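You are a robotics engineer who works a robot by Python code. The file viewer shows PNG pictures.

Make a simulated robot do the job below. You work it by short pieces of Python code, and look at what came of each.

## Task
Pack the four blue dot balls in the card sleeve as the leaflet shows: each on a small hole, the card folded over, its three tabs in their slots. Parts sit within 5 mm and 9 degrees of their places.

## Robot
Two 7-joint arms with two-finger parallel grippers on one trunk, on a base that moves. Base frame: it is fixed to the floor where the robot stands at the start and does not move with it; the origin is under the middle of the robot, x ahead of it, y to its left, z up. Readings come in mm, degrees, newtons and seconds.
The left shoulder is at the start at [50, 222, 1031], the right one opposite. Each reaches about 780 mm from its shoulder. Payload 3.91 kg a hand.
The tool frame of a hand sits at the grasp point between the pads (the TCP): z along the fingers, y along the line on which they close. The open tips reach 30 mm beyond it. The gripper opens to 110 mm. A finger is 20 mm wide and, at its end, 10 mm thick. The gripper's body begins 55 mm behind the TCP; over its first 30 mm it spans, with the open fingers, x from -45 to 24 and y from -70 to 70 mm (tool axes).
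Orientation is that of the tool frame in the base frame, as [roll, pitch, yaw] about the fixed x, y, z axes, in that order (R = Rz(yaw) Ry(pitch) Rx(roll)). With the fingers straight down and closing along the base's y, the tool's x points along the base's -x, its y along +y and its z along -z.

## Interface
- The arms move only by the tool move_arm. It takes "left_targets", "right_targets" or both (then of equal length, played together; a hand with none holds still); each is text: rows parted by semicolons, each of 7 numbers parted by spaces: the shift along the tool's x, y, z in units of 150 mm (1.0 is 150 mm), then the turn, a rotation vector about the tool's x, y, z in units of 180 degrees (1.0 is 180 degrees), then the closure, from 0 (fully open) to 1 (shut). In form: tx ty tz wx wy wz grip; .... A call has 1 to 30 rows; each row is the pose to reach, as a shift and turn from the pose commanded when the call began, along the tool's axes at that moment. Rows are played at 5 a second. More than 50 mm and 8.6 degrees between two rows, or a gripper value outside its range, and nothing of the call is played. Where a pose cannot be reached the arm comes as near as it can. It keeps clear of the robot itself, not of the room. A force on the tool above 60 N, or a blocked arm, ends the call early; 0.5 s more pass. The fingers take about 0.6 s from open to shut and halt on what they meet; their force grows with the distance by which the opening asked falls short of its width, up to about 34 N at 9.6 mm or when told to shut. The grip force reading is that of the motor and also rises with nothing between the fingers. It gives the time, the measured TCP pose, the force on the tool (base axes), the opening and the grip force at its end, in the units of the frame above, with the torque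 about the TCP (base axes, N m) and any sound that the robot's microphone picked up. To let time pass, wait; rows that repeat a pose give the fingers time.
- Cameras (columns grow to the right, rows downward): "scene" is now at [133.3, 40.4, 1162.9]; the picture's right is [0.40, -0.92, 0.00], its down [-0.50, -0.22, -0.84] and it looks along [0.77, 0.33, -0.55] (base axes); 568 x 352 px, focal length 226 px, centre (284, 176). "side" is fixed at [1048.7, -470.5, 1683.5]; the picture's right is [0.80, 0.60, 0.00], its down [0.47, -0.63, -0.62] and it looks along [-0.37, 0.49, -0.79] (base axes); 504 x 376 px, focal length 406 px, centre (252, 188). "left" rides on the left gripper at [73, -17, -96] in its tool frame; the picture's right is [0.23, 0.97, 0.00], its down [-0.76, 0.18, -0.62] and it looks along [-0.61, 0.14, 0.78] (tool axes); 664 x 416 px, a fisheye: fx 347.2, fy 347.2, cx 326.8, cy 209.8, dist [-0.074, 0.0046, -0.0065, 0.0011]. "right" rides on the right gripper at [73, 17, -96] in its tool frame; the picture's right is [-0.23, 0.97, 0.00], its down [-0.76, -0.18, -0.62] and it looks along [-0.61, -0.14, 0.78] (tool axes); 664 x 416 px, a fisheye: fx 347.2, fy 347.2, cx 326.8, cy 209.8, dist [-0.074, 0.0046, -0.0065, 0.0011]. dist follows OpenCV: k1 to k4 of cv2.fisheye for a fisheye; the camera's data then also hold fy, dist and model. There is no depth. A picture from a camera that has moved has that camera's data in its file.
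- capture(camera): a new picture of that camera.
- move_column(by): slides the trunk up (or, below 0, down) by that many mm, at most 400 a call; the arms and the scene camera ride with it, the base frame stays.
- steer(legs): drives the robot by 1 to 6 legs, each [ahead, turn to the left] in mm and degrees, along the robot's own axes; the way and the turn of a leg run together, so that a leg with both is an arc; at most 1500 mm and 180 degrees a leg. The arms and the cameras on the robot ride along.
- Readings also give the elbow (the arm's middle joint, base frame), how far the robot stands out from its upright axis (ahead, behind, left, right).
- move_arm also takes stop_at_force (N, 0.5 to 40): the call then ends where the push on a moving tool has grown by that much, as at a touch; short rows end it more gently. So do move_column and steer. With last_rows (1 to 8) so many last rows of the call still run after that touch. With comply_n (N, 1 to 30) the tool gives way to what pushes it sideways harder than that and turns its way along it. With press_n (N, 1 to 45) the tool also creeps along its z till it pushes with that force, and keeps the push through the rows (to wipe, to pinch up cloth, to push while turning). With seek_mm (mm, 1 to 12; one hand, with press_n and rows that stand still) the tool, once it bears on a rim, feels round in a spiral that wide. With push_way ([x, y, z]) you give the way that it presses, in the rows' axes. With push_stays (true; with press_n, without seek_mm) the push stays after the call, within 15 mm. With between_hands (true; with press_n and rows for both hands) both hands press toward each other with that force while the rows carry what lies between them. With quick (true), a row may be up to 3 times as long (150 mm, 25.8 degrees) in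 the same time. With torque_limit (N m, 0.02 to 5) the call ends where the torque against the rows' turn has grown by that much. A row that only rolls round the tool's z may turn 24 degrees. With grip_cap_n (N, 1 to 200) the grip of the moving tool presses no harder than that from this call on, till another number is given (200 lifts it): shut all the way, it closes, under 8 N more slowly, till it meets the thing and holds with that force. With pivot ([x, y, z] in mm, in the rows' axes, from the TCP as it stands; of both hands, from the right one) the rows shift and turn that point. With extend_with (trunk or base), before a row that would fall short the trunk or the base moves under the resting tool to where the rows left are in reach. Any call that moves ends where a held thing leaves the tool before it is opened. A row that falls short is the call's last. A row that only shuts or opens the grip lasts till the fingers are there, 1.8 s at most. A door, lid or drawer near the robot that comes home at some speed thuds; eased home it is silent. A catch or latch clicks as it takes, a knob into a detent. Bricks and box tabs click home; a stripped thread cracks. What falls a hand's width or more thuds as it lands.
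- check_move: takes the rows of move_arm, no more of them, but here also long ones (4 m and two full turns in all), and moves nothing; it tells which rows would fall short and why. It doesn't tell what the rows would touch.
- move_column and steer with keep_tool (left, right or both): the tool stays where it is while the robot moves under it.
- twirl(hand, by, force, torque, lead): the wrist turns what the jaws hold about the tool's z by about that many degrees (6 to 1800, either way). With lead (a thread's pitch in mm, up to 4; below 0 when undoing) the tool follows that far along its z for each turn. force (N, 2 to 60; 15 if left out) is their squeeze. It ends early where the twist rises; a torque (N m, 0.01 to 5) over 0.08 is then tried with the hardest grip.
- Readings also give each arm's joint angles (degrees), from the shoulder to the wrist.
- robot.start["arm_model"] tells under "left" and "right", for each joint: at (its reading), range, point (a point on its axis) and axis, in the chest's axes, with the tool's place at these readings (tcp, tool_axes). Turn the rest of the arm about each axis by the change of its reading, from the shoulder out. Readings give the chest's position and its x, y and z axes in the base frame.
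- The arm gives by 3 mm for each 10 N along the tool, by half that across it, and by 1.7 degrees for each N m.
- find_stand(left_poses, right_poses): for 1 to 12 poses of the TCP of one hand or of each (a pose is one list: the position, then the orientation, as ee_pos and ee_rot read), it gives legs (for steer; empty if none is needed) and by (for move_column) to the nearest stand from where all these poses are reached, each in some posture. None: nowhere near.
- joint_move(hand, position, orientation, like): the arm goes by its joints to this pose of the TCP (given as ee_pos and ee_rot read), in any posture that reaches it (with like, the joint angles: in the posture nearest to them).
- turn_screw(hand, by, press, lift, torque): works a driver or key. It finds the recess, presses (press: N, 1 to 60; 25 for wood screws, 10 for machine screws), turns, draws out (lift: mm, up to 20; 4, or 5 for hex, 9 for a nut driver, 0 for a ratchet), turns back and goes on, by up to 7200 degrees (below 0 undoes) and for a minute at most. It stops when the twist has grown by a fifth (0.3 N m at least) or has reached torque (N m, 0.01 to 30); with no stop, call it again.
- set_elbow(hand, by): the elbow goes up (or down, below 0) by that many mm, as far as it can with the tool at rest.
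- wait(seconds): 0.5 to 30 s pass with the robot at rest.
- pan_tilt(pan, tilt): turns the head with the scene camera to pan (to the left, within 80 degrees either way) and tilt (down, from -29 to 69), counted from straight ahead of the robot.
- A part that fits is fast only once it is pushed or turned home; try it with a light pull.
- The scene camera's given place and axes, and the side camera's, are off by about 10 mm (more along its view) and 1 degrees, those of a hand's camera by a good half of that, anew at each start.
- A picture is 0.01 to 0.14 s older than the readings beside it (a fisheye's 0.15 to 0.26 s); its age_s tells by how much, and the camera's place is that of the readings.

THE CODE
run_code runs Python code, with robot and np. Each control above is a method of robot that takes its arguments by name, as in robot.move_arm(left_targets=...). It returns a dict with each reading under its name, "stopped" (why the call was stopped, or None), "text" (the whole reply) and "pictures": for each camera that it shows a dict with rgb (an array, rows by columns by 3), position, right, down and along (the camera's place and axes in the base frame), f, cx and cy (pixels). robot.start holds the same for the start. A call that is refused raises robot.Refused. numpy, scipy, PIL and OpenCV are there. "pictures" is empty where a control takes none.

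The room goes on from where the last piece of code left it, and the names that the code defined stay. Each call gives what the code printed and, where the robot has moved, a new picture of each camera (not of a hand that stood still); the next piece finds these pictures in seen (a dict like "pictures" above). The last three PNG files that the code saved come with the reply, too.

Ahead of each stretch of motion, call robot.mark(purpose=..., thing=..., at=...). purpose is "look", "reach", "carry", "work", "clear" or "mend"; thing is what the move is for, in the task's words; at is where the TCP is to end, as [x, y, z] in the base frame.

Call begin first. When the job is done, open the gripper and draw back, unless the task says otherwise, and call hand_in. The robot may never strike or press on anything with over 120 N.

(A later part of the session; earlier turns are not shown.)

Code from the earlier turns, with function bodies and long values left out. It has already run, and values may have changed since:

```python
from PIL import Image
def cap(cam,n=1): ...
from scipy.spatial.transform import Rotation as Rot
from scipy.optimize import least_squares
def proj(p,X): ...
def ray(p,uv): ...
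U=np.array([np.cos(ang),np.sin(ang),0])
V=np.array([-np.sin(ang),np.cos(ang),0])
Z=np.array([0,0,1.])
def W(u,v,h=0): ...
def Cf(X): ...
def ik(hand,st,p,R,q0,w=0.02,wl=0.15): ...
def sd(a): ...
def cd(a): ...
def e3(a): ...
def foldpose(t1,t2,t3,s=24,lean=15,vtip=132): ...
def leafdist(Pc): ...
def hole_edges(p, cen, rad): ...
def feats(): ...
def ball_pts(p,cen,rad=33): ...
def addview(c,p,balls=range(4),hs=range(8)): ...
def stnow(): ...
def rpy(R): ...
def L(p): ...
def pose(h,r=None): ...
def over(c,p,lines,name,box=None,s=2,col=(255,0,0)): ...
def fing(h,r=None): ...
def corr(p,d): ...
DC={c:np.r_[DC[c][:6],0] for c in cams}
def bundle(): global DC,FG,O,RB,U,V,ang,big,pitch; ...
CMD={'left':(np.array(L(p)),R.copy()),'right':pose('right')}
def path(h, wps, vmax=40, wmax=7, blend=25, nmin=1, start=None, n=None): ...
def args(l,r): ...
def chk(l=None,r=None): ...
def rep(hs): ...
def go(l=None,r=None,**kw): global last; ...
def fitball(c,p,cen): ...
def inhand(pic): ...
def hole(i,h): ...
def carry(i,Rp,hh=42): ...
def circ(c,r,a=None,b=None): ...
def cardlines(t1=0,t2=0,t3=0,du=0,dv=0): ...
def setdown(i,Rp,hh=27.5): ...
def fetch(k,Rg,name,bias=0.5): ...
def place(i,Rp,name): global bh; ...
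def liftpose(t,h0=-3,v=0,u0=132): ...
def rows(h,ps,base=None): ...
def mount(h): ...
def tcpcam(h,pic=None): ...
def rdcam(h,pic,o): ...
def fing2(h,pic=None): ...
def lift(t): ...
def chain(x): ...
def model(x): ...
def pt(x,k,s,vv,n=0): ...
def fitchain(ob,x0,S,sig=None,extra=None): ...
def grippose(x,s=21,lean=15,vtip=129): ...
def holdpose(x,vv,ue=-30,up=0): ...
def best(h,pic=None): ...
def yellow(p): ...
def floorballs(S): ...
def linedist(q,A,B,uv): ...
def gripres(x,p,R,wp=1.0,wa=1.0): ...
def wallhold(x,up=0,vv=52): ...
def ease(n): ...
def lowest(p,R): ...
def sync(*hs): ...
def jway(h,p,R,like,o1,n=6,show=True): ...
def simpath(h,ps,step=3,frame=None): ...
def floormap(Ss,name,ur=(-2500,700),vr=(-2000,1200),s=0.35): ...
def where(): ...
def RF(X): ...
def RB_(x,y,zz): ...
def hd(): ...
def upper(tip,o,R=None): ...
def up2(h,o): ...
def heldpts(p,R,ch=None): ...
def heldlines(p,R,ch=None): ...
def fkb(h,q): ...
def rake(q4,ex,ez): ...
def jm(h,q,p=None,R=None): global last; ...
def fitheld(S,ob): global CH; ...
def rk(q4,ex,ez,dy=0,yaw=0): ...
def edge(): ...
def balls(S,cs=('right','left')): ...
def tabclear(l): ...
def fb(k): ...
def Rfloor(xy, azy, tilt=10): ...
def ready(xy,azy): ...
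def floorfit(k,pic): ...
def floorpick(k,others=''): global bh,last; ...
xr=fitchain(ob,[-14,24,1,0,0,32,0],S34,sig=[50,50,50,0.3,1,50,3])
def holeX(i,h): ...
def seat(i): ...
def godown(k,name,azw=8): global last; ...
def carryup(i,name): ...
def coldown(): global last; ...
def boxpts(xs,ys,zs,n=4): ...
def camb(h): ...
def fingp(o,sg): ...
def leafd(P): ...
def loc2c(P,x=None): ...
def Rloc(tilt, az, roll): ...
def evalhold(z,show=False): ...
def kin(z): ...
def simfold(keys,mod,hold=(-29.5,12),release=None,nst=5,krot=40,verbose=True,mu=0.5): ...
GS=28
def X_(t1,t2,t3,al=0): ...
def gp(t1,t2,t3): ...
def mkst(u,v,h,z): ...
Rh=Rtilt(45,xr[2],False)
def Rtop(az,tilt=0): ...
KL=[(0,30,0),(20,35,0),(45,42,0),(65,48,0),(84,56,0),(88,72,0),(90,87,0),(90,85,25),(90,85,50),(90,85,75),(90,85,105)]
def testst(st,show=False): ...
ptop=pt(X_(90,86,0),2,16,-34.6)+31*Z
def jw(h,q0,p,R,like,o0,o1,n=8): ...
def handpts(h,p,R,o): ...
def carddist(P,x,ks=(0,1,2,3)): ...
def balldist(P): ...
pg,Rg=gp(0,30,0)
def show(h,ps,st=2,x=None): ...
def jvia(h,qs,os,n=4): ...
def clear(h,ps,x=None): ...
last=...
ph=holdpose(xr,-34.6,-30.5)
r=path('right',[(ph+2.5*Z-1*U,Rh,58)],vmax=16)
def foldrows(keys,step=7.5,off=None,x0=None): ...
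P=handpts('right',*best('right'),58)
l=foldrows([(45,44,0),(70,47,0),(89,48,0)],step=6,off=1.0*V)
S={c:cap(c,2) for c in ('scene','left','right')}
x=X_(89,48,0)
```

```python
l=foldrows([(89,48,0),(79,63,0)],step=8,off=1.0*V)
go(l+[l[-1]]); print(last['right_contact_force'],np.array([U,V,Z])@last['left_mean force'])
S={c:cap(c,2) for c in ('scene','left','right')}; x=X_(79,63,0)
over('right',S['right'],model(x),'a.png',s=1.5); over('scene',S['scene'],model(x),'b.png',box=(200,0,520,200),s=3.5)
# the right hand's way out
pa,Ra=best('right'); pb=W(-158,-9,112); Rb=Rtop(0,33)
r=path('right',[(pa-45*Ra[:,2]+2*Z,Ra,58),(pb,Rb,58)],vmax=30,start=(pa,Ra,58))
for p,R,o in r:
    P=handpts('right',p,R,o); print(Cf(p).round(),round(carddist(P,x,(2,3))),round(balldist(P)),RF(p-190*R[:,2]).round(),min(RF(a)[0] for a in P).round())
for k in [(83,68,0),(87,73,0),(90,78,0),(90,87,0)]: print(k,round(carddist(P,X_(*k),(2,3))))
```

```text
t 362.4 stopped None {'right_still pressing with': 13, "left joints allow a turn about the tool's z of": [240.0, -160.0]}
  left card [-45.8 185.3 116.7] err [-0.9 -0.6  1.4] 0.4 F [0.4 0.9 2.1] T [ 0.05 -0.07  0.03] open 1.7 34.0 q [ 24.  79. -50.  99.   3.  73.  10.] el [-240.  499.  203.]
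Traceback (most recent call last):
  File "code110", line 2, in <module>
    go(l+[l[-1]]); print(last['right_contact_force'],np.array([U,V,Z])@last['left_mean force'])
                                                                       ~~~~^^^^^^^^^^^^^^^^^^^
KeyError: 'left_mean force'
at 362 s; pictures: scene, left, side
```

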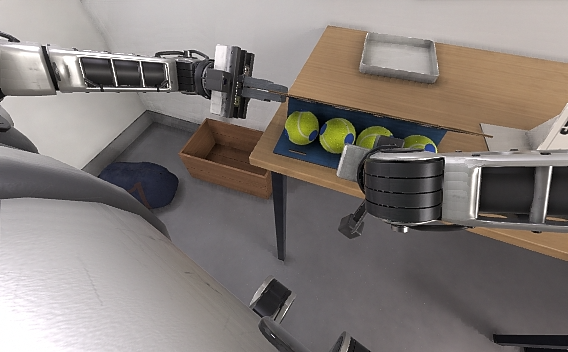

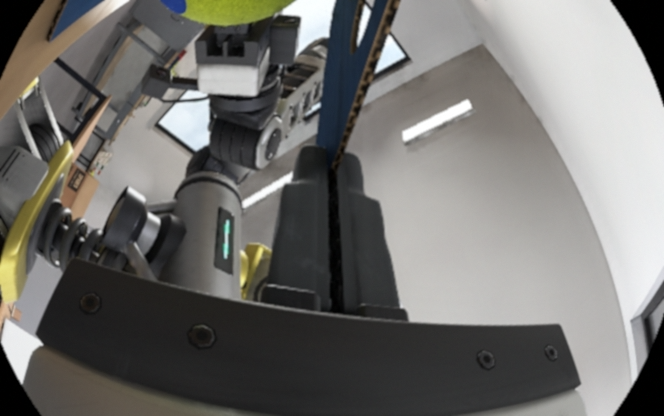

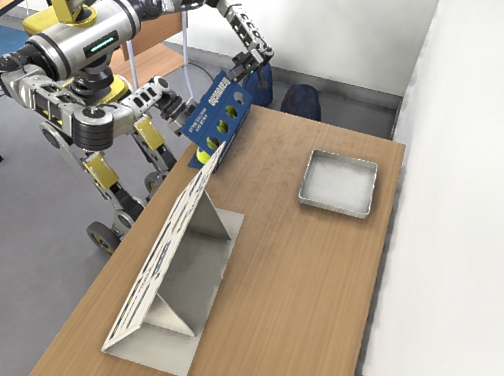

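```python
S={c:cap(c,2) for c in ('scene','left','right')}; x=X_(79,63,0)
over('right',S['right'],model(x),'a.png',s=1.5); over('scene',S['scene'],model(x),'b.png',box=(200,0,520,200),s=3.5)
pa,Ra=best('right'); pb=W(-160,-9,120); Rb=Rtop(0,30)
r=path('right',[(pa-60*Ra[:,2]+2*Z,Ra,58),(pb,Rb,58)],vmax=30,start=(pa,Ra,58))
for p,R,o in r:
    P=handpts('right',p,R,o); print(Cf(p).round(),round(carddist(P,x,(2,3))),round(balldist(P)),RF(p-190*R[:,2]).round(),min(RF(a)[0] for a in P).round())
for k in [(83,68,0),(87,73,0),(90,78,0),(90,87,0)]: print(k,round(carddist(P,X_(*k),(2,3))))
K4=[(0,30,0),(20,36,0),(45,44,0),(70,47,0),(89,48,0),(79,63,0),(79,63,0),(88,77,0),(90,87,0)]
simfold(K4,'C',release=6,mu=0.4)
```

```text
[-64.  -7.  34.] 21 3 [262.  27. 967.] 218.0
[-78.  -8.  49.] 23 11 [249.  23. 981.] 204.0
[-97.  -8.  68.] 30 31 [ 232.   18. 1002.] 186.0
[-118.   -8.   86.] 49 55 [ 221.   15. 1029.] 168.0
[-139.   -9.  103.] 64 81 [ 215.   14. 1058.] 151.0
[-154.   -9.  115.] 71 101 [ 211.   13. 1078.] 140.0
[-160.   -9.  120.] 74 108 [ 210.   12. 1085.] 136.0
(83, 68, 0) 53
(87, 73, 0) 34
(90, 78, 0) 28
(90, 87, 0) 39
   [20. 36.  0.] -> [ 0.  -0.3  0.2 19.5 36.4  0.1] F [0.3 1.2] Mh -8 M [88. 29.  0.] tip [165. 128.]
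   [45. 44.  0.] -> [-0.  -0.4  0.4 43.7 45.1  0.2] F [-0.9  2.1] Mh -18 M [197.  68.   1.] tip [ 80. 172.]
   [70. 47.  0.] -> [-0.  -0.4  0.2 69.2 47.5  0.5] F [-1.9  1.3] Mh -19 M [210.  79.   2.] tip [ -3. 171.]
   [89. 48.  0.] -> [-0.1 -0.4  0.2 88.3 48.4  0.6] F [-2.1  0.5] Mh -20 M [210.  83.   3.] tip [-58. 148.]
   [79. 63.  0.] -> [-0.1 -0.4  0.2 79.  62.1  1.6] F [-0.8 -1.8] Mh -33 M [168. 145.   7.] tip [-55. 138.]
   [79. 63.  0.] -> [-0.2 -0.1  0.  79.  62.3  1.5] F [-0.8 -1.9] Mh -34 M [168. 145.   7.] tip [-55. 138.]
   [88. 77.  0.] -> [-0.2 -0.1  0.  87.9 76.2  2.1] F [-0.1 -2.8] Mh -49 M [208. 208.   9.] tip [-88.  93.]
   [90. 87.  0.] -> [-0.2 -0.1  0.  89.8 86.3  2.1] F [-0.  -2.8] Mh -49 M [210. 210.   9.] tip [-94.  66.]
at 362 s; pictures: a.png, b.png
```

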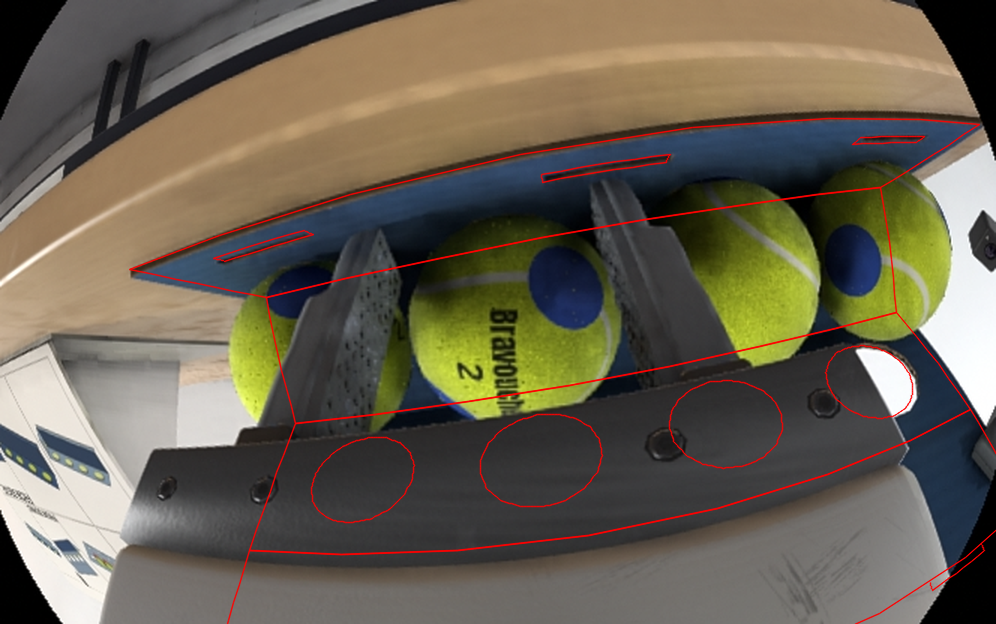

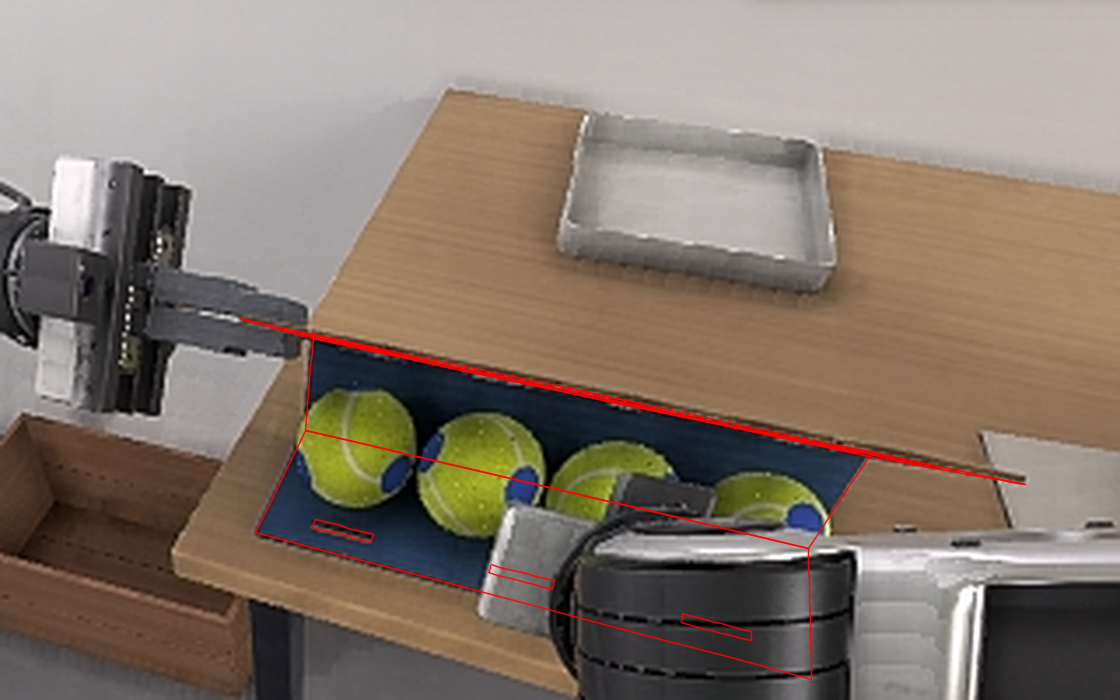

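```python
sync('right'); pa,Ra=CMD['right']; pa=pa-2*Z; CMD['right']=(pa,Ra)
p1=pa+6*Z-0.7*U
r=[(pa+3.5*Z,Ra,58),(p1,Ra,58)]+path('right',[(p1-55*Ra[:,2]-2*Z,Ra,58),(W(-135,-9,105),Rtop(0,36),58),(W(-128,-12,175),Rtop(0,22),58)],vmax=32,start=(p1,Ra,58))
for p,R,o in r:
    P=handpts('right',p,R,o); print(Cf(p).round(),round(carddist(P,x,(2,3))),round(balldist(P)),min(RF(a)[0] for a in P).round())
if chk(None,r):
    robot.mark(purpose="reach",thing="top of the card, to hold it down",at=L(ptop))
    go(None,r); rep(['left'])
    S={c:cap(c,2) for c in ('scene','left','right')}
    over('right',S['right'],model(x),'a.png',s=1.5); over('scene',S['scene'],model(x),'b.png',box=(200,0,520,200),s=3.5)
```

```text
[-59.  -7.  31.] 20 2 223.0
[-59.  -7.  33.] 19 1 222.0
[-65.  -7.  38.] 20 3 217.0
[-81.  -8.  53.] 22 14 201.0
[-102.   -8.   73.] 34 37 182.0
[-122.   -9.   93.] 53 62 165.0
[-132.  -10.  118.] 50 83 160.0
[-131.  -11.  146.] 38 100 167.0
[-129.  -12.  167.] 34 114 175.0
[-128.  -12.  175.] 35 120 178.0
check: every row is in reach
t 364.8 stopped None {"right joints allow a turn about the tool's z of": [260.0, -80.0]}
  right card [-123.9  -12.3  171.8] err [ 4.   0.9 -3.2] 1.1 F [-0.   0.2 -0.5] T [-0.05  0.    0.02] open 57.3 0.0 q [101.  10. -82. 117. -96.  95. -89.] el [-197. -299.  322.]
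t 364.8 stopped None {"right joints allow a turn about the tool's z of": [260.0, -80.0]}
  left card [-44.5 186.  116.8] err [0.2 0.4 1.5] 0.3 F [0.2 0.2 1.1] T [ 0.03 -0.06  0.07] open 1.7 34.2 q [ 24.  79. -50.  99.   3.  73.  10.] el [-240.  499.  203.]
at 365 s; pictures: scene, right, side, a.png, b.png
```

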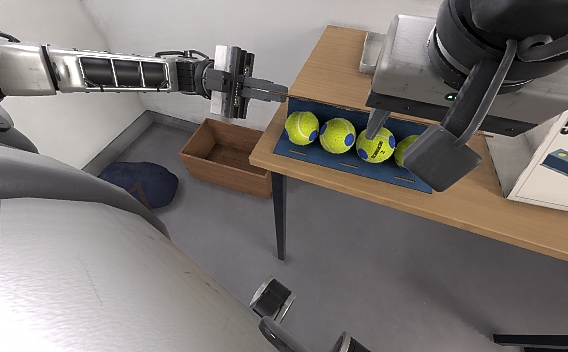

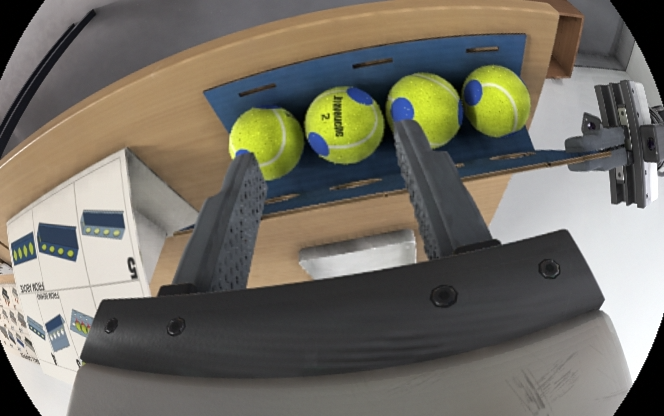

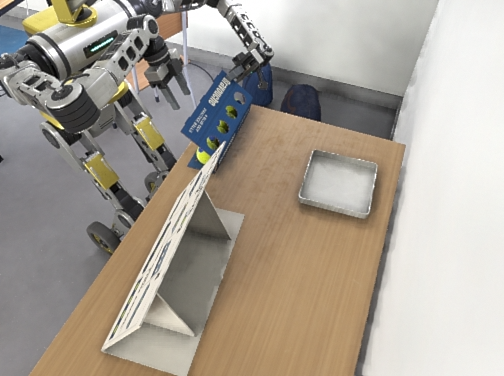

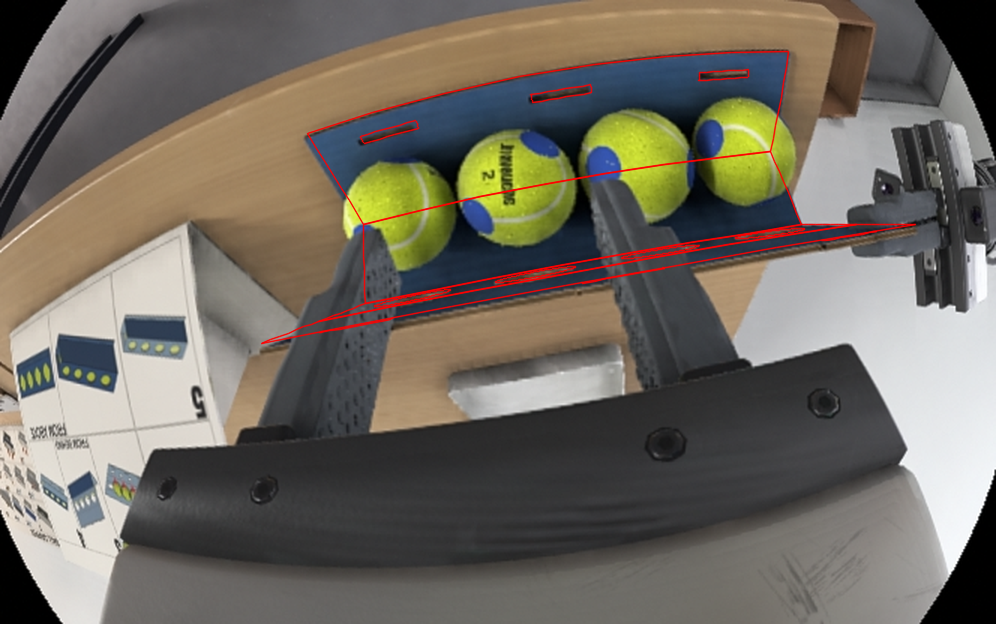

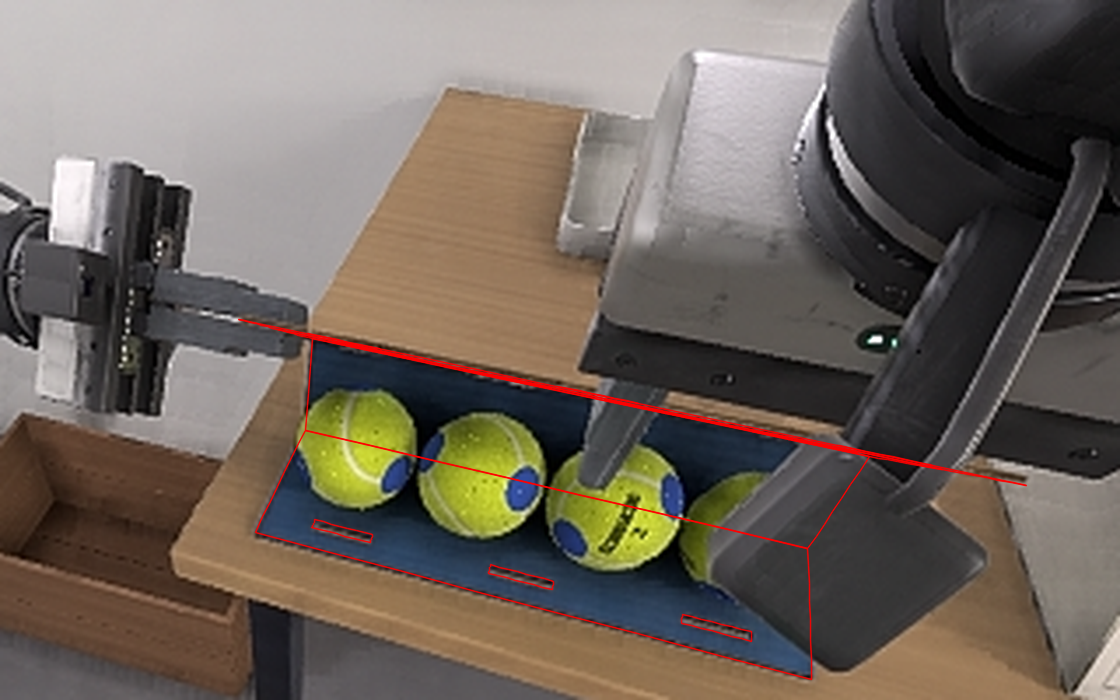

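```python
qc=corr(S['right'],DC['right']); pa,Ra=tcpcam('right',S['right'])
def projtool(P,p,R): return proj(qc,(np.atleast_2d(P)-p)@R@Ra.T+pa)
def toppose(x,uc,vv,tilt,az=0):
    R=Rtop(az,tilt); e=pt(x,2,36-uc,vv)+1.25*Z
    return e-10*R[:,0]-30*R[:,2],R
xf=X_(90,86,94)
for uc,vv,tilt in [(12,-34.6,0),(12,34.6,0),(14,34.6,6),(14,34.6,12),(14,-34.6,6),(20,34.6,12),(20,0,8),(20,34.6,20)]:
    p,R=toppose(xf,uc,vv,tilt); q,e,el=ik('right',stnow(),p,R,np.array(last['right_joint angles']))
    print(uc,vv,tilt,'cam',Cf(p+R@[73,17,-96]).round(),[projtool(pt(xf,0,16,v),p,R)[0].round().tolist() for v in (-146,-100,0,100)],q.round(),round(e,1))
```

```text
12 -34.6 0 cam [-67.   9. 189.] [[134.0, 70.0], [193.0, 43.0], [367.0, -4.0], [526.0, -9.0]] [  90.   -4.  -86.   67.  -91.   94. -125.] 0.0
12 34.6 0 cam [-68.  78. 189.] [[70.0, 107.0], [109.0, 84.0], [242.0, 26.0], [422.0, -10.0]] [  92.  -17.  -89.   54.  -89.   92. -125.] 0.1
14 34.6 6 cam [-79.  78. 181.] [[62.0, 102.0], [101.0, 76.0], [236.0, 14.0], [422.0, -23.0]] [  92.  -14.  -89.   63.  -93.   89. -119.] 0.1
14 34.6 12 cam [-91.  77. 173.] [[55.0, 99.0], [93.0, 72.0], [230.0, 6.0], [423.0, -33.0]] [  93.  -11.  -90.   71.  -98.   86. -114.] 0.1
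14 -34.6 6 cam [-77.   8. 181.] [[125.0, 62.0], [186.0, 33.0], [365.0, -17.0], [528.0, -20.0]] [  91.   -1.  -87.   74.  -95.   90. -121.] 0.0
20 34.6 12 cam [-85.  77. 172.] [[51.0, 93.0], [89.0, 66.0], [226.0, -3.0], [421.0, -42.0]] [  93.  -12.  -90.   69.  -98.   86. -115.] 0.1
20 0 8 cam [-76.  43. 178.] [[84.0, 75.0], [132.0, 46.0], [294.0, -17.0], [479.0, -36.0]] [  92.   -7.  -89.   70.  -95.   88. -119.] 0.0
20 34.6 20 cam [-99.  77. 159.] [[41.0, 92.0], [77.0, 63.0], [217.0, -12.0], [424.0, -54.0]] [  93.   -9.  -91.   78. -106.   83. -108.] 0.1
at 365 s; pictures: none, as the robot has not moved
```

```python
sync('right')
l=foldrows([(79,63,0),(87,76,0),(90,86,2)],step=6,off=1.0*V)
xt=X_(90,86,2); pt_,Rt=toppose(xt,15,34.6,12)
r=path('right',[(W(-50,18,160),Rtop(0,15),58),(pt_+14*Z,Rt,58)],vmax=30)
r=[(*CMD['right'],58)]*3+r
print(len(l),len(r))
for i,(p,R,o) in enumerate(r):
    pl,Rl_,_=l[min(max(i-1,0),len(l)-1)]
    xx=least_squares(lambda k:np.r_[gp(*k)[0]-pl,np.degrees(Rot.from_matrix(gp(*k)[1]@Rl_.T).as_rotvec())],[85,70,0]).x
    P=handpts('right',p,R,o); print(xx.round(),Cf(p).round(),round(carddist(P,X_(*xx),(2,3))),round(balldist(P)))
if chk(l,r):
    robot.mark(purpose="work",thing="card, top folded over the balls",at=L(l[-1][0]))
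    go(l,r); x=xt
    S={c:cap(c,2) for c in ('scene','left','right')}
    over('right',S['right'],model(x),'a.png',s=1.5); over('scene',S['scene'],model(x),'b.png',box=(200,20,520,220),s=3.5); over('left',S['left'],model(x),'c.png',s=1.5)
```

```text
8 11
[80. 64.  0.] [-124.  -13.  172.] 29 115
[80. 64.  0.] [-124.  -13.  172.] 29 115
[81. 67.  0.] [-124.  -13.  172.] 26 115
[84. 71.  0.] [-117.  -10.  171.] 28 110
[86. 74.  0.] [-98.  -2. 168.] 30 96
[87. 78.  0.] [-73.   8. 164.] 45 80
[89. 82.  1.] [-50.  20. 156.] 50 65
[90. 85.  2.] [-32.  33. 142.] 44 47
[90. 86.  2.] [-15.  48. 125.] 30 30
[90. 86.  2.] [ -3.  58. 112.] 18 23
[90. 86.  2.] [  2.  62. 108.] 14 22
check: every row is in reach
t 367.4 stopped None {"left joints allow a turn about the tool's z of": [190.0, -200.0], "right joints allow a turn about the tool's z of": [290.0, -50.0]}
  left card [-75.6 187.   66.7] err [-0.7  1.9  1.4] 0.4 F [ 0.2 -0.1  0.7] T [-0.01  0.03 -0.03] open 1.7 34.1 q [ 18.  79. -48. 100.  -7.  71. -26.] el [-250.  503.  199.]
  right card [ -1.1  61.5 107.1] err [-2.6 -1.6 -0.6] 0.1 F [ 0.6 -0.3 -0.1] T [ 0.01 -0.    0.01] open 57.3 0.1 q [  94.  -11.  -88.   71.  -98.   87. -114.] el [-168. -195.  283.]
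at 367 s; pictures: scene, right, left, side, a.png, b.png, c.png
```

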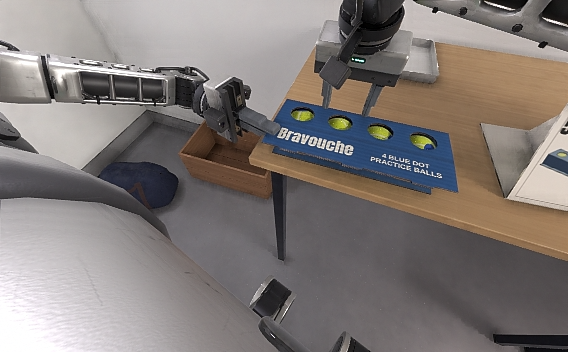

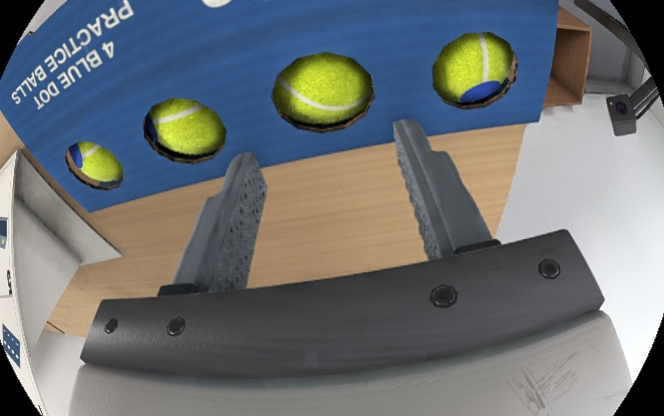

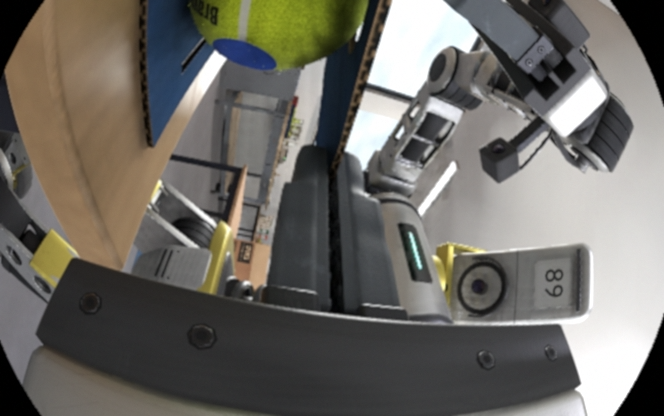

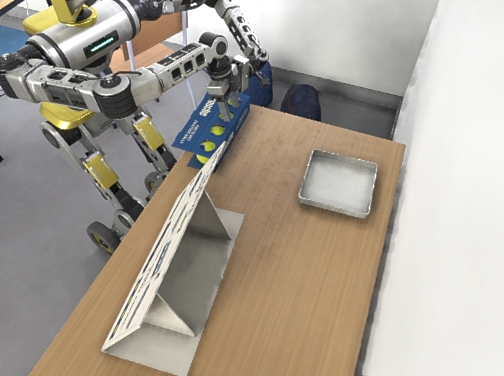

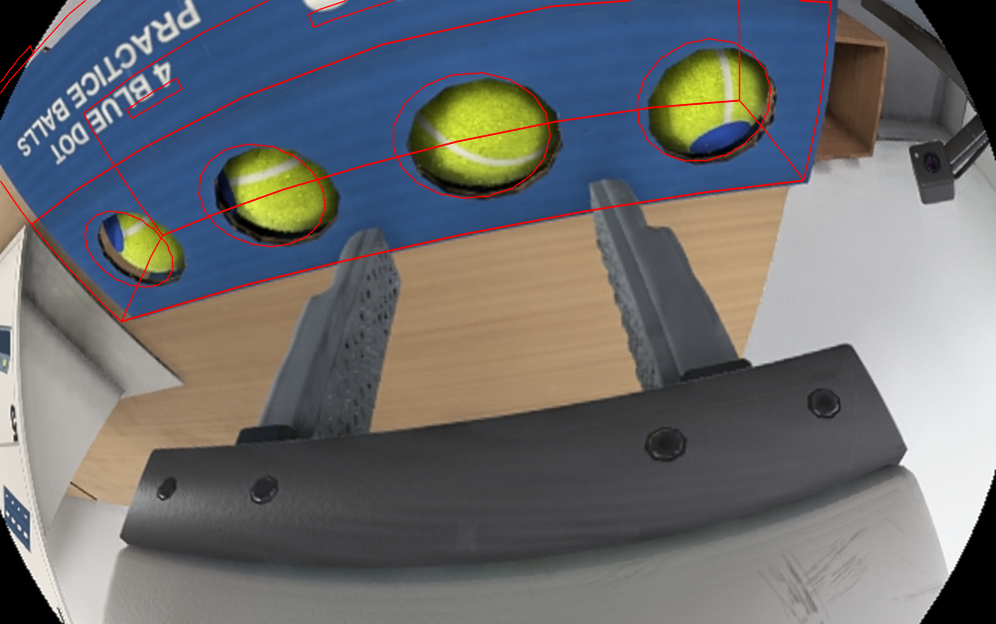

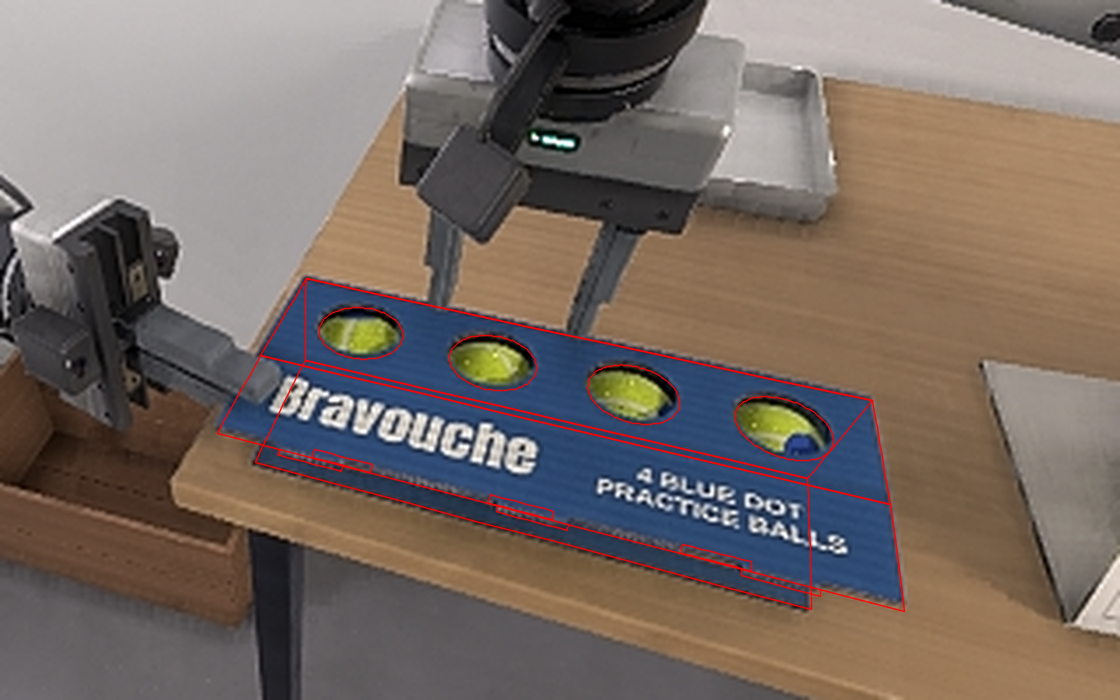

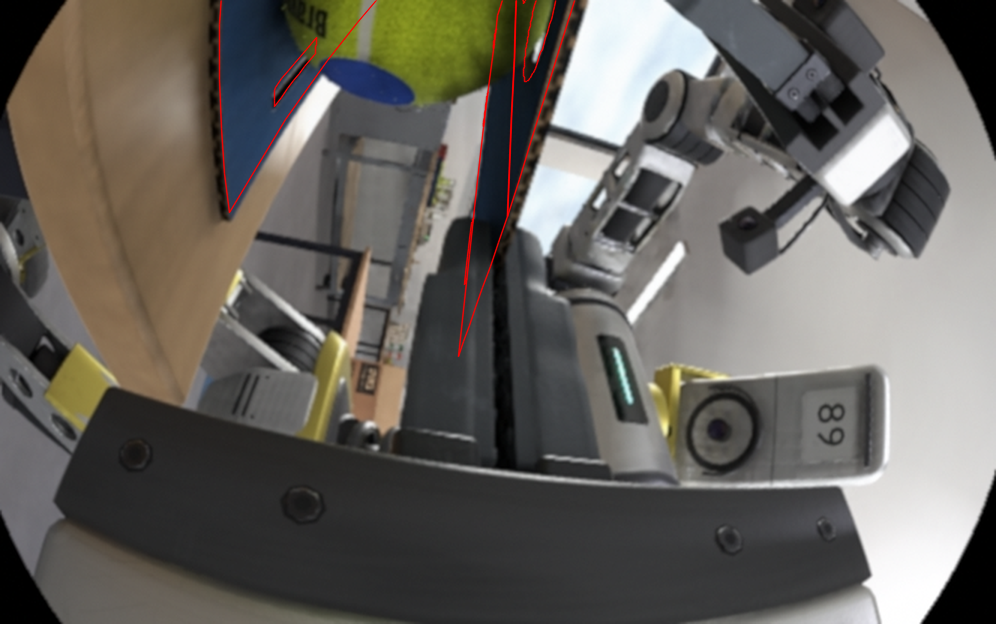

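```python
print('cam',Cf(tcpcam('right',S['right'])[0]).round(1),Cf(tcpcam('left',S['left'])[0]).round(1))
sync('right'); pt_,Rt=toppose(xt,17,36,12)
go(None,[((CMD['right'][0]+pt_+2*Z)/2,Rt,58),(pt_+2*Z,Rt,58)],stop_at_force=3)
robot.mark(purpose="work",thing="top of the card, held down",at=L(pt_))
go(None,[(*CMD['right'],58)]*2,press_n=6,push_way=[float(a) for a in Rt.T@(-Z)],push_stays=True); rep(['left'])
print(Cf(pt_))
S={c:cap(c,2) for c in ('scene','left','right')}
over('right',S['right'],model(x),'a.png',s=1.5); over('scene',S['scene'],model(x),'b.png',box=(200,20,520,220),s=3.5); over('left',S['left'],model(x),'c.png',s=1.5)
```

```text
cam [ -1.1  62.4 106.3] [-74.8 185.5  66.4]
t 368.2 stopped None {"right joints allow a turn about the tool's z of": [300.0, -50.0]}
  right card [ 4.5 64.3 95.7] err [0.6 0.8 0.1] 0.0 F [ 0.2 -1.2  0.1] T [-0.01  0.01  0.  ] open 57.3 0.1 q [  93.  -12.  -89.   69.  -98.   86. -114.] el [-170. -193.  278.]
t 368.9 stopped None {'left_mean force': [0.1, 0.05, 0.8], 'right_mean force': [-0.17, -0.39, 1.86], 'right_still pressing with': 6, "right joints allow a turn about the tool's z of": [300.0, -50.0]}
  right card [ 4.9 63.9 94.2] err [ 1.1  0.5 -1.4] 0.2 F [-0.4  0.3  5. ] T [ 0.01  0.06 -0.03] open 57.3 0.1 q [  93.  -12.  -90.   69.  -99.   86. -114.] el [-168. -192.  275.]
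t 368.9 stopped None {'left_mean force': [0.1, 0.05, 0.8], 'right_mean force': [-0.17, -0.39, 1.86], 'right_still pressing with': 6, "right joints allow a turn about the tool's z of": [300.0, -50.0]}
  left card [-75.7 187.   66.7] err [-0.8  1.9  1.4] 0.4 F [ 1.  -0.7  0.4] T [-0.01 -0.01  0.01] open 1.7 34.3 q [ 18.  79. -48. 100.  -7.  71. -26.] el [-250.  503.  199.]
[ 3.80279443 63.73918561 93.59891793]
at 369 s; pictures: scene, right, side, a.png, b.png, c.png
```

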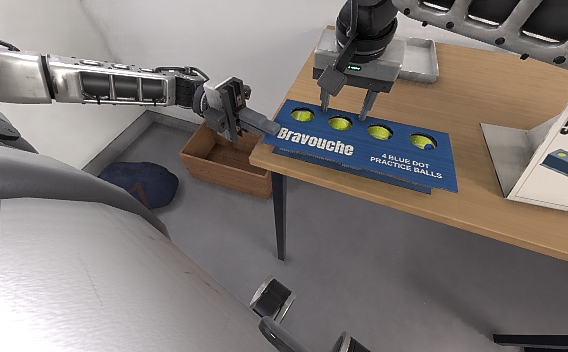

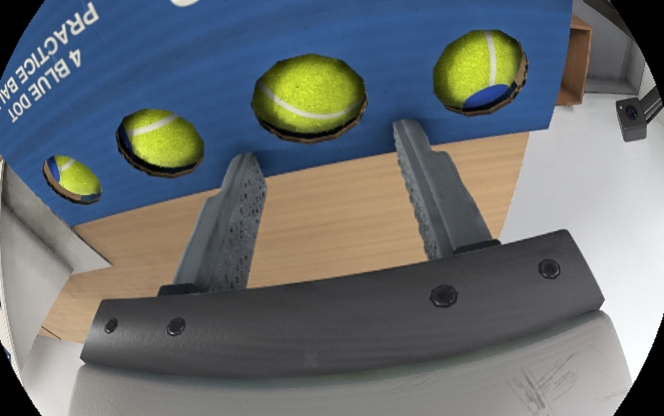

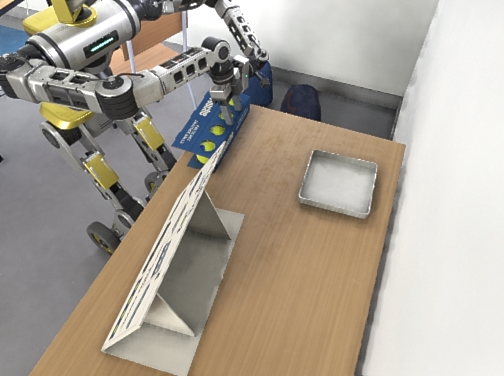

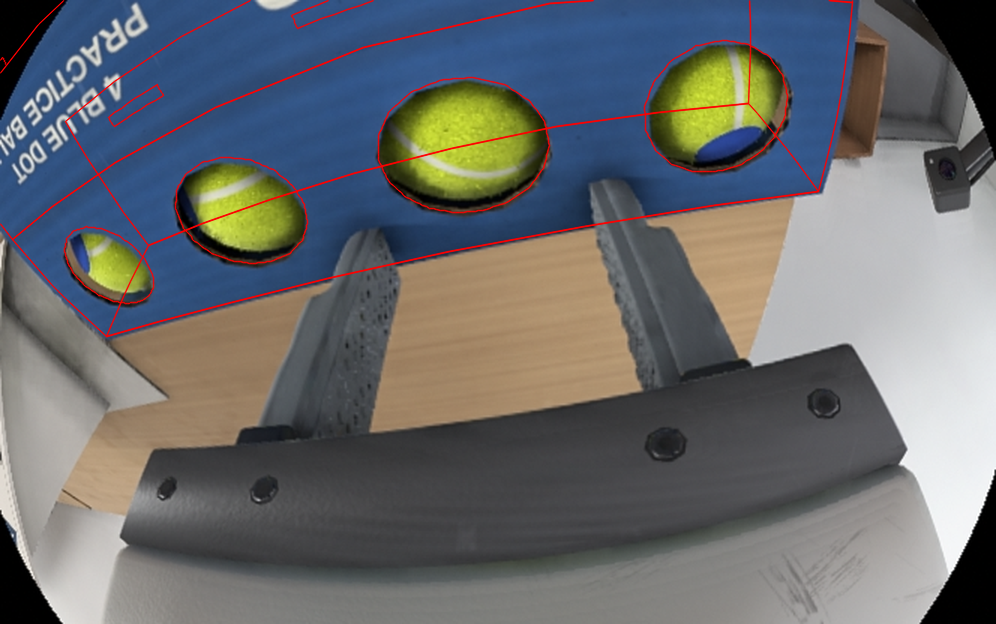

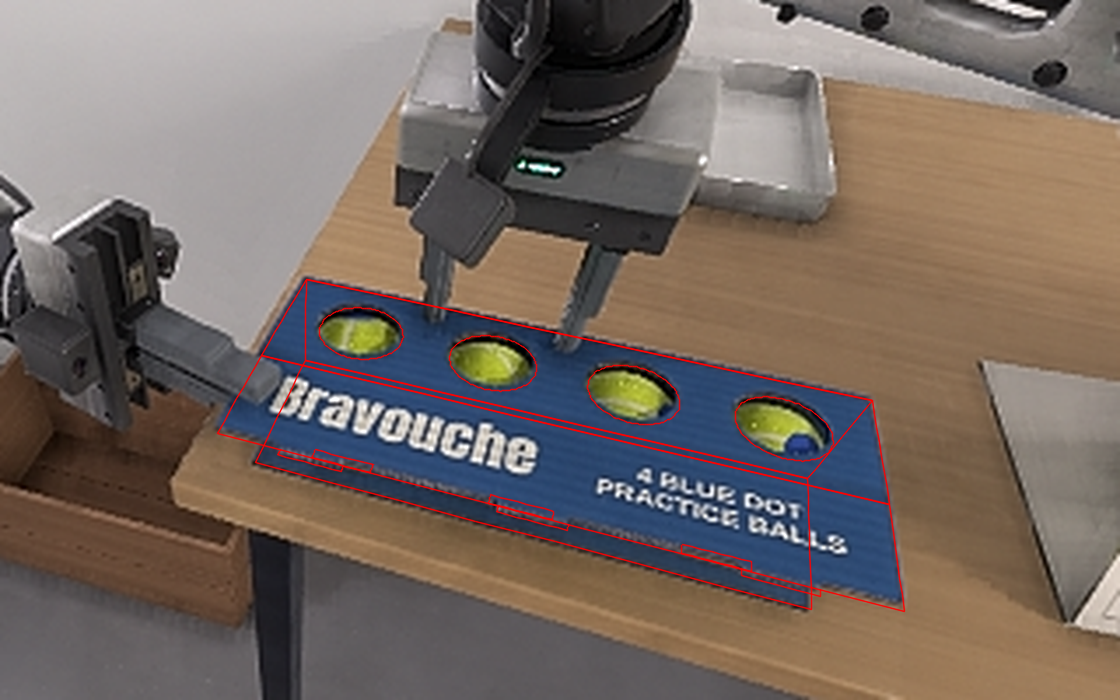

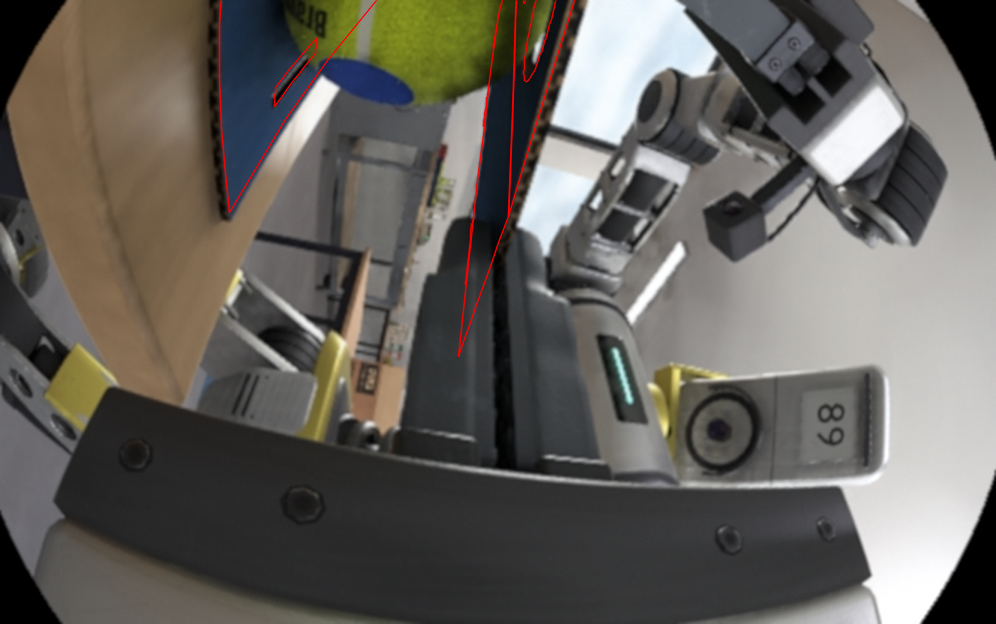

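```python
q=corr(S['left'],DC['left']); d=ray(q,np.array([[50,20.],[58,100],[85,190],[112,258]])); te=np.array([Cf(q['position']+a*(800-q['position'][2])/a[2]) for a in d]); print(te.round(1))
l=foldrows([(90,86,2),(90,85.5,62)],step=7,off=1.0*V)
vm=999
for p,R,o in foldrows([(90,86,2),(90,85.5,95),(90,92,88)],step=7,off=1.0*V):
    Pc=(handpts('left',p,R,2)-W(0,0,0))@np.array([U,V,Z]).T; m=Pc[:,2]<2
    if m.any(): vm=min(vm,Pc[m,1].min())
print('nearest low part',vm)
if vm>te[:,1].max()+5 and chk(l):
    robot.mark(purpose="work",thing="card, front wall folded down",at=L(gp(90,86,94)[0]))
    go(l); print(np.array([U,V,Z])@last['right_contact_force']); x=X_(90,85.5,62)
    S={c:cap(c,2) for c in ('scene','left','right')}
    over('right',S['right'],model(x),'a.png',s=1.5); over('scene',S['scene'],model(x),'b.png',box=(200,20,520,220),s=3.5); over('left',S['left'],model(x),'c.png',s=1.5)
```

```text
[[ -3.4 212.5  -1.2]
 [-21.5 213.3  -1.2]
 [-49.7 213.4  -1.2]
 [-82.3 214.9  -1.2]]
nearest low part 232.74359578181554
check: every row is in reach
t 371.5 stopped None {'right_still pressing with': 6, "left joints allow a turn about the tool's z of": [90.0, -250.0]}
  left card [-65.1 186.   48.6] err [0.7 1.  0.5] 0.3 F [-0.8  2.7 -2.5] T [ 0.22  0.17 -0.01] open 1.7 34.4 q [ 16.  84. -46. 107. -13.  57. -80.] el [-254.  509.  223.]
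[ 1.34738684 -0.38019562  5.7       ]
at 371 s; pictures: scene, left, side, a.png, b.png, c.png
```

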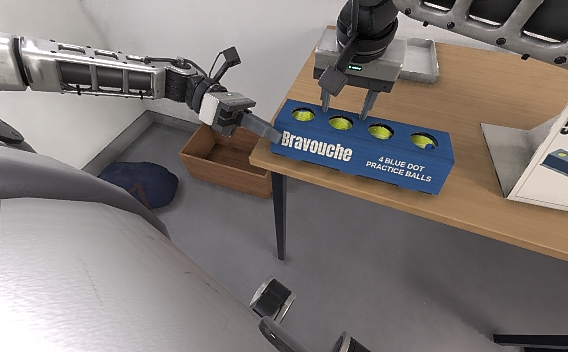

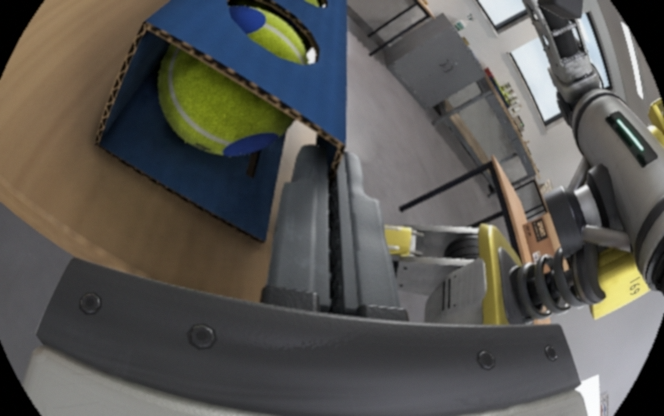

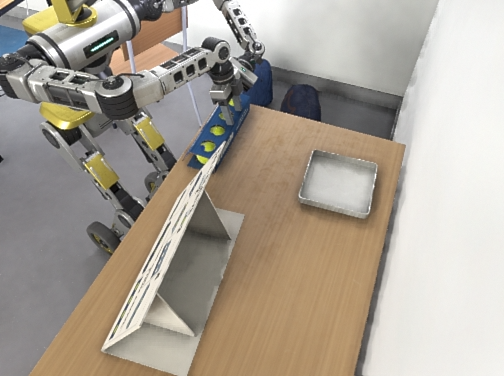

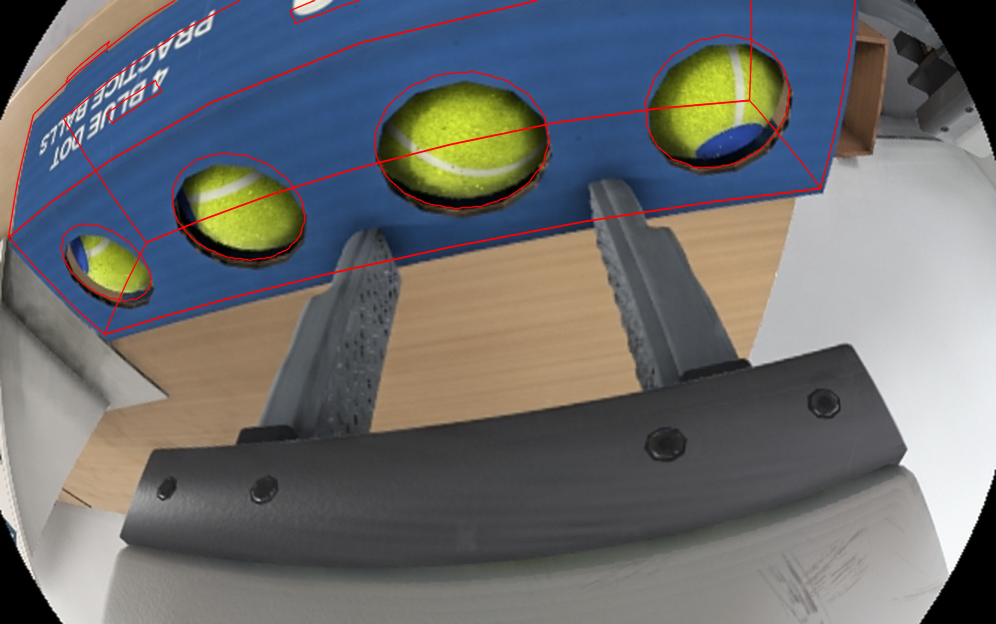

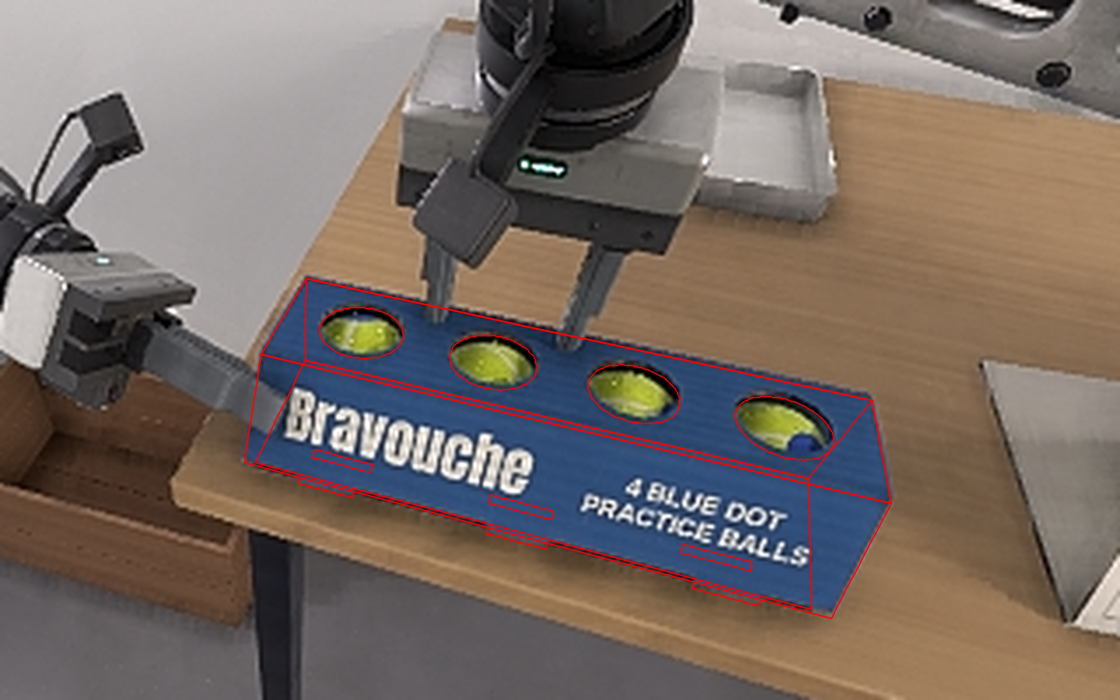

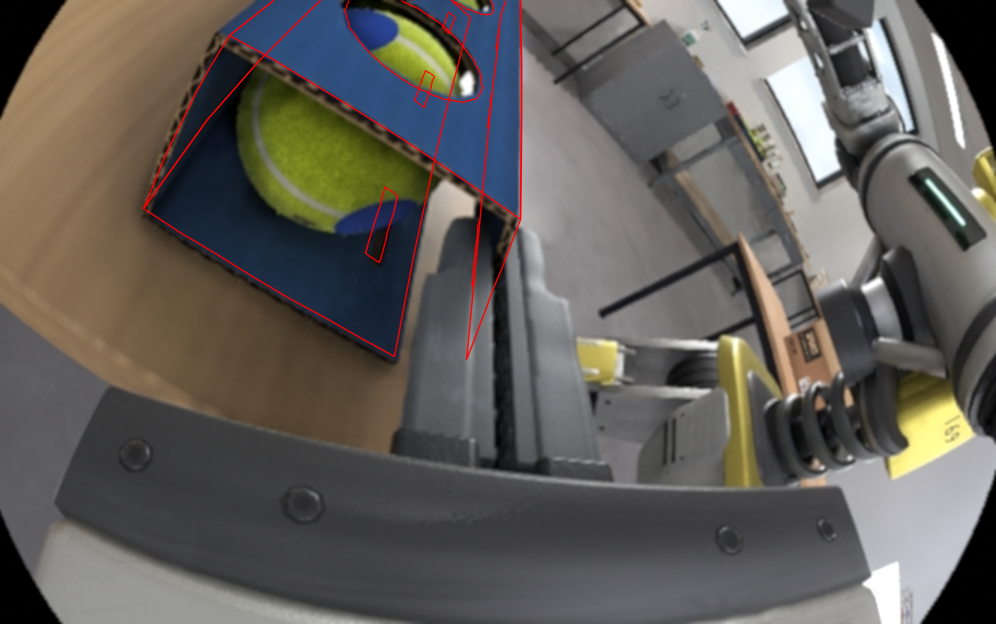

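```python
l=foldrows([(90,85.5,62),(90,85.3,89)],step=6,off=1.4*V-0.5*U)
go(l); print(np.array([U,V,Z])@last['right_contact_force']); x=X_(90,85.3,89)
def looks(x,draw=True):
    global S
    S={c:cap(c,4) for c in ('scene','left','right')}; m=model(x) if draw else []
    over('right',S['right'],m,'a1.png',box=(0,0,300,170),s=3.6); over('right',S['right'],[],'a2.png',box=(0,0,300,170),s=3.6)
    g=lambda n,ga=0.65:(255*(np.array(Image.open(n))/255.)**ga).astype(np.uint8)
    over('scene',S['scene'],m,'b1.png',box=(255,90,465,205),s=5); over('scene',S['scene'],[],'b2.png',box=(255,90,465,205),s=5)
    Image.fromarray(np.vstack([g('a1.png'),g('a2.png')]) if draw else g('a2.png')).save('a.png'); Image.fromarray(np.vstack([g('b1.png'),g('b2.png')]) if draw else g('b2.png')).save('b.png')
    over('left',S['left'],m,'c.png',box=(60,0,480,330),s=2.4); Image.fromarray(g('c.png')).save('c.png')
looks(x)
```

```text
t 373.4 stopped None {'right_still pressing with': 6, "left joints allow a turn about the tool's z of": [60.0, -280.0]}
  left card [-58.4 185.6  45.3] err [-0.6 -0.4 -0. ] 0.3 F [ 2.8 -0.6 -2.4] T [0.5  0.18 0.02] open 1.7 33.8 q [  12.   88.  -44.  110.   -9.   49. -110.] el [-260.  511.  240.]
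[-0.43928133 -0.08385651  5.7       ]
at 373 s; pictures: scene, left, side, a.png, b.png, c.png
```

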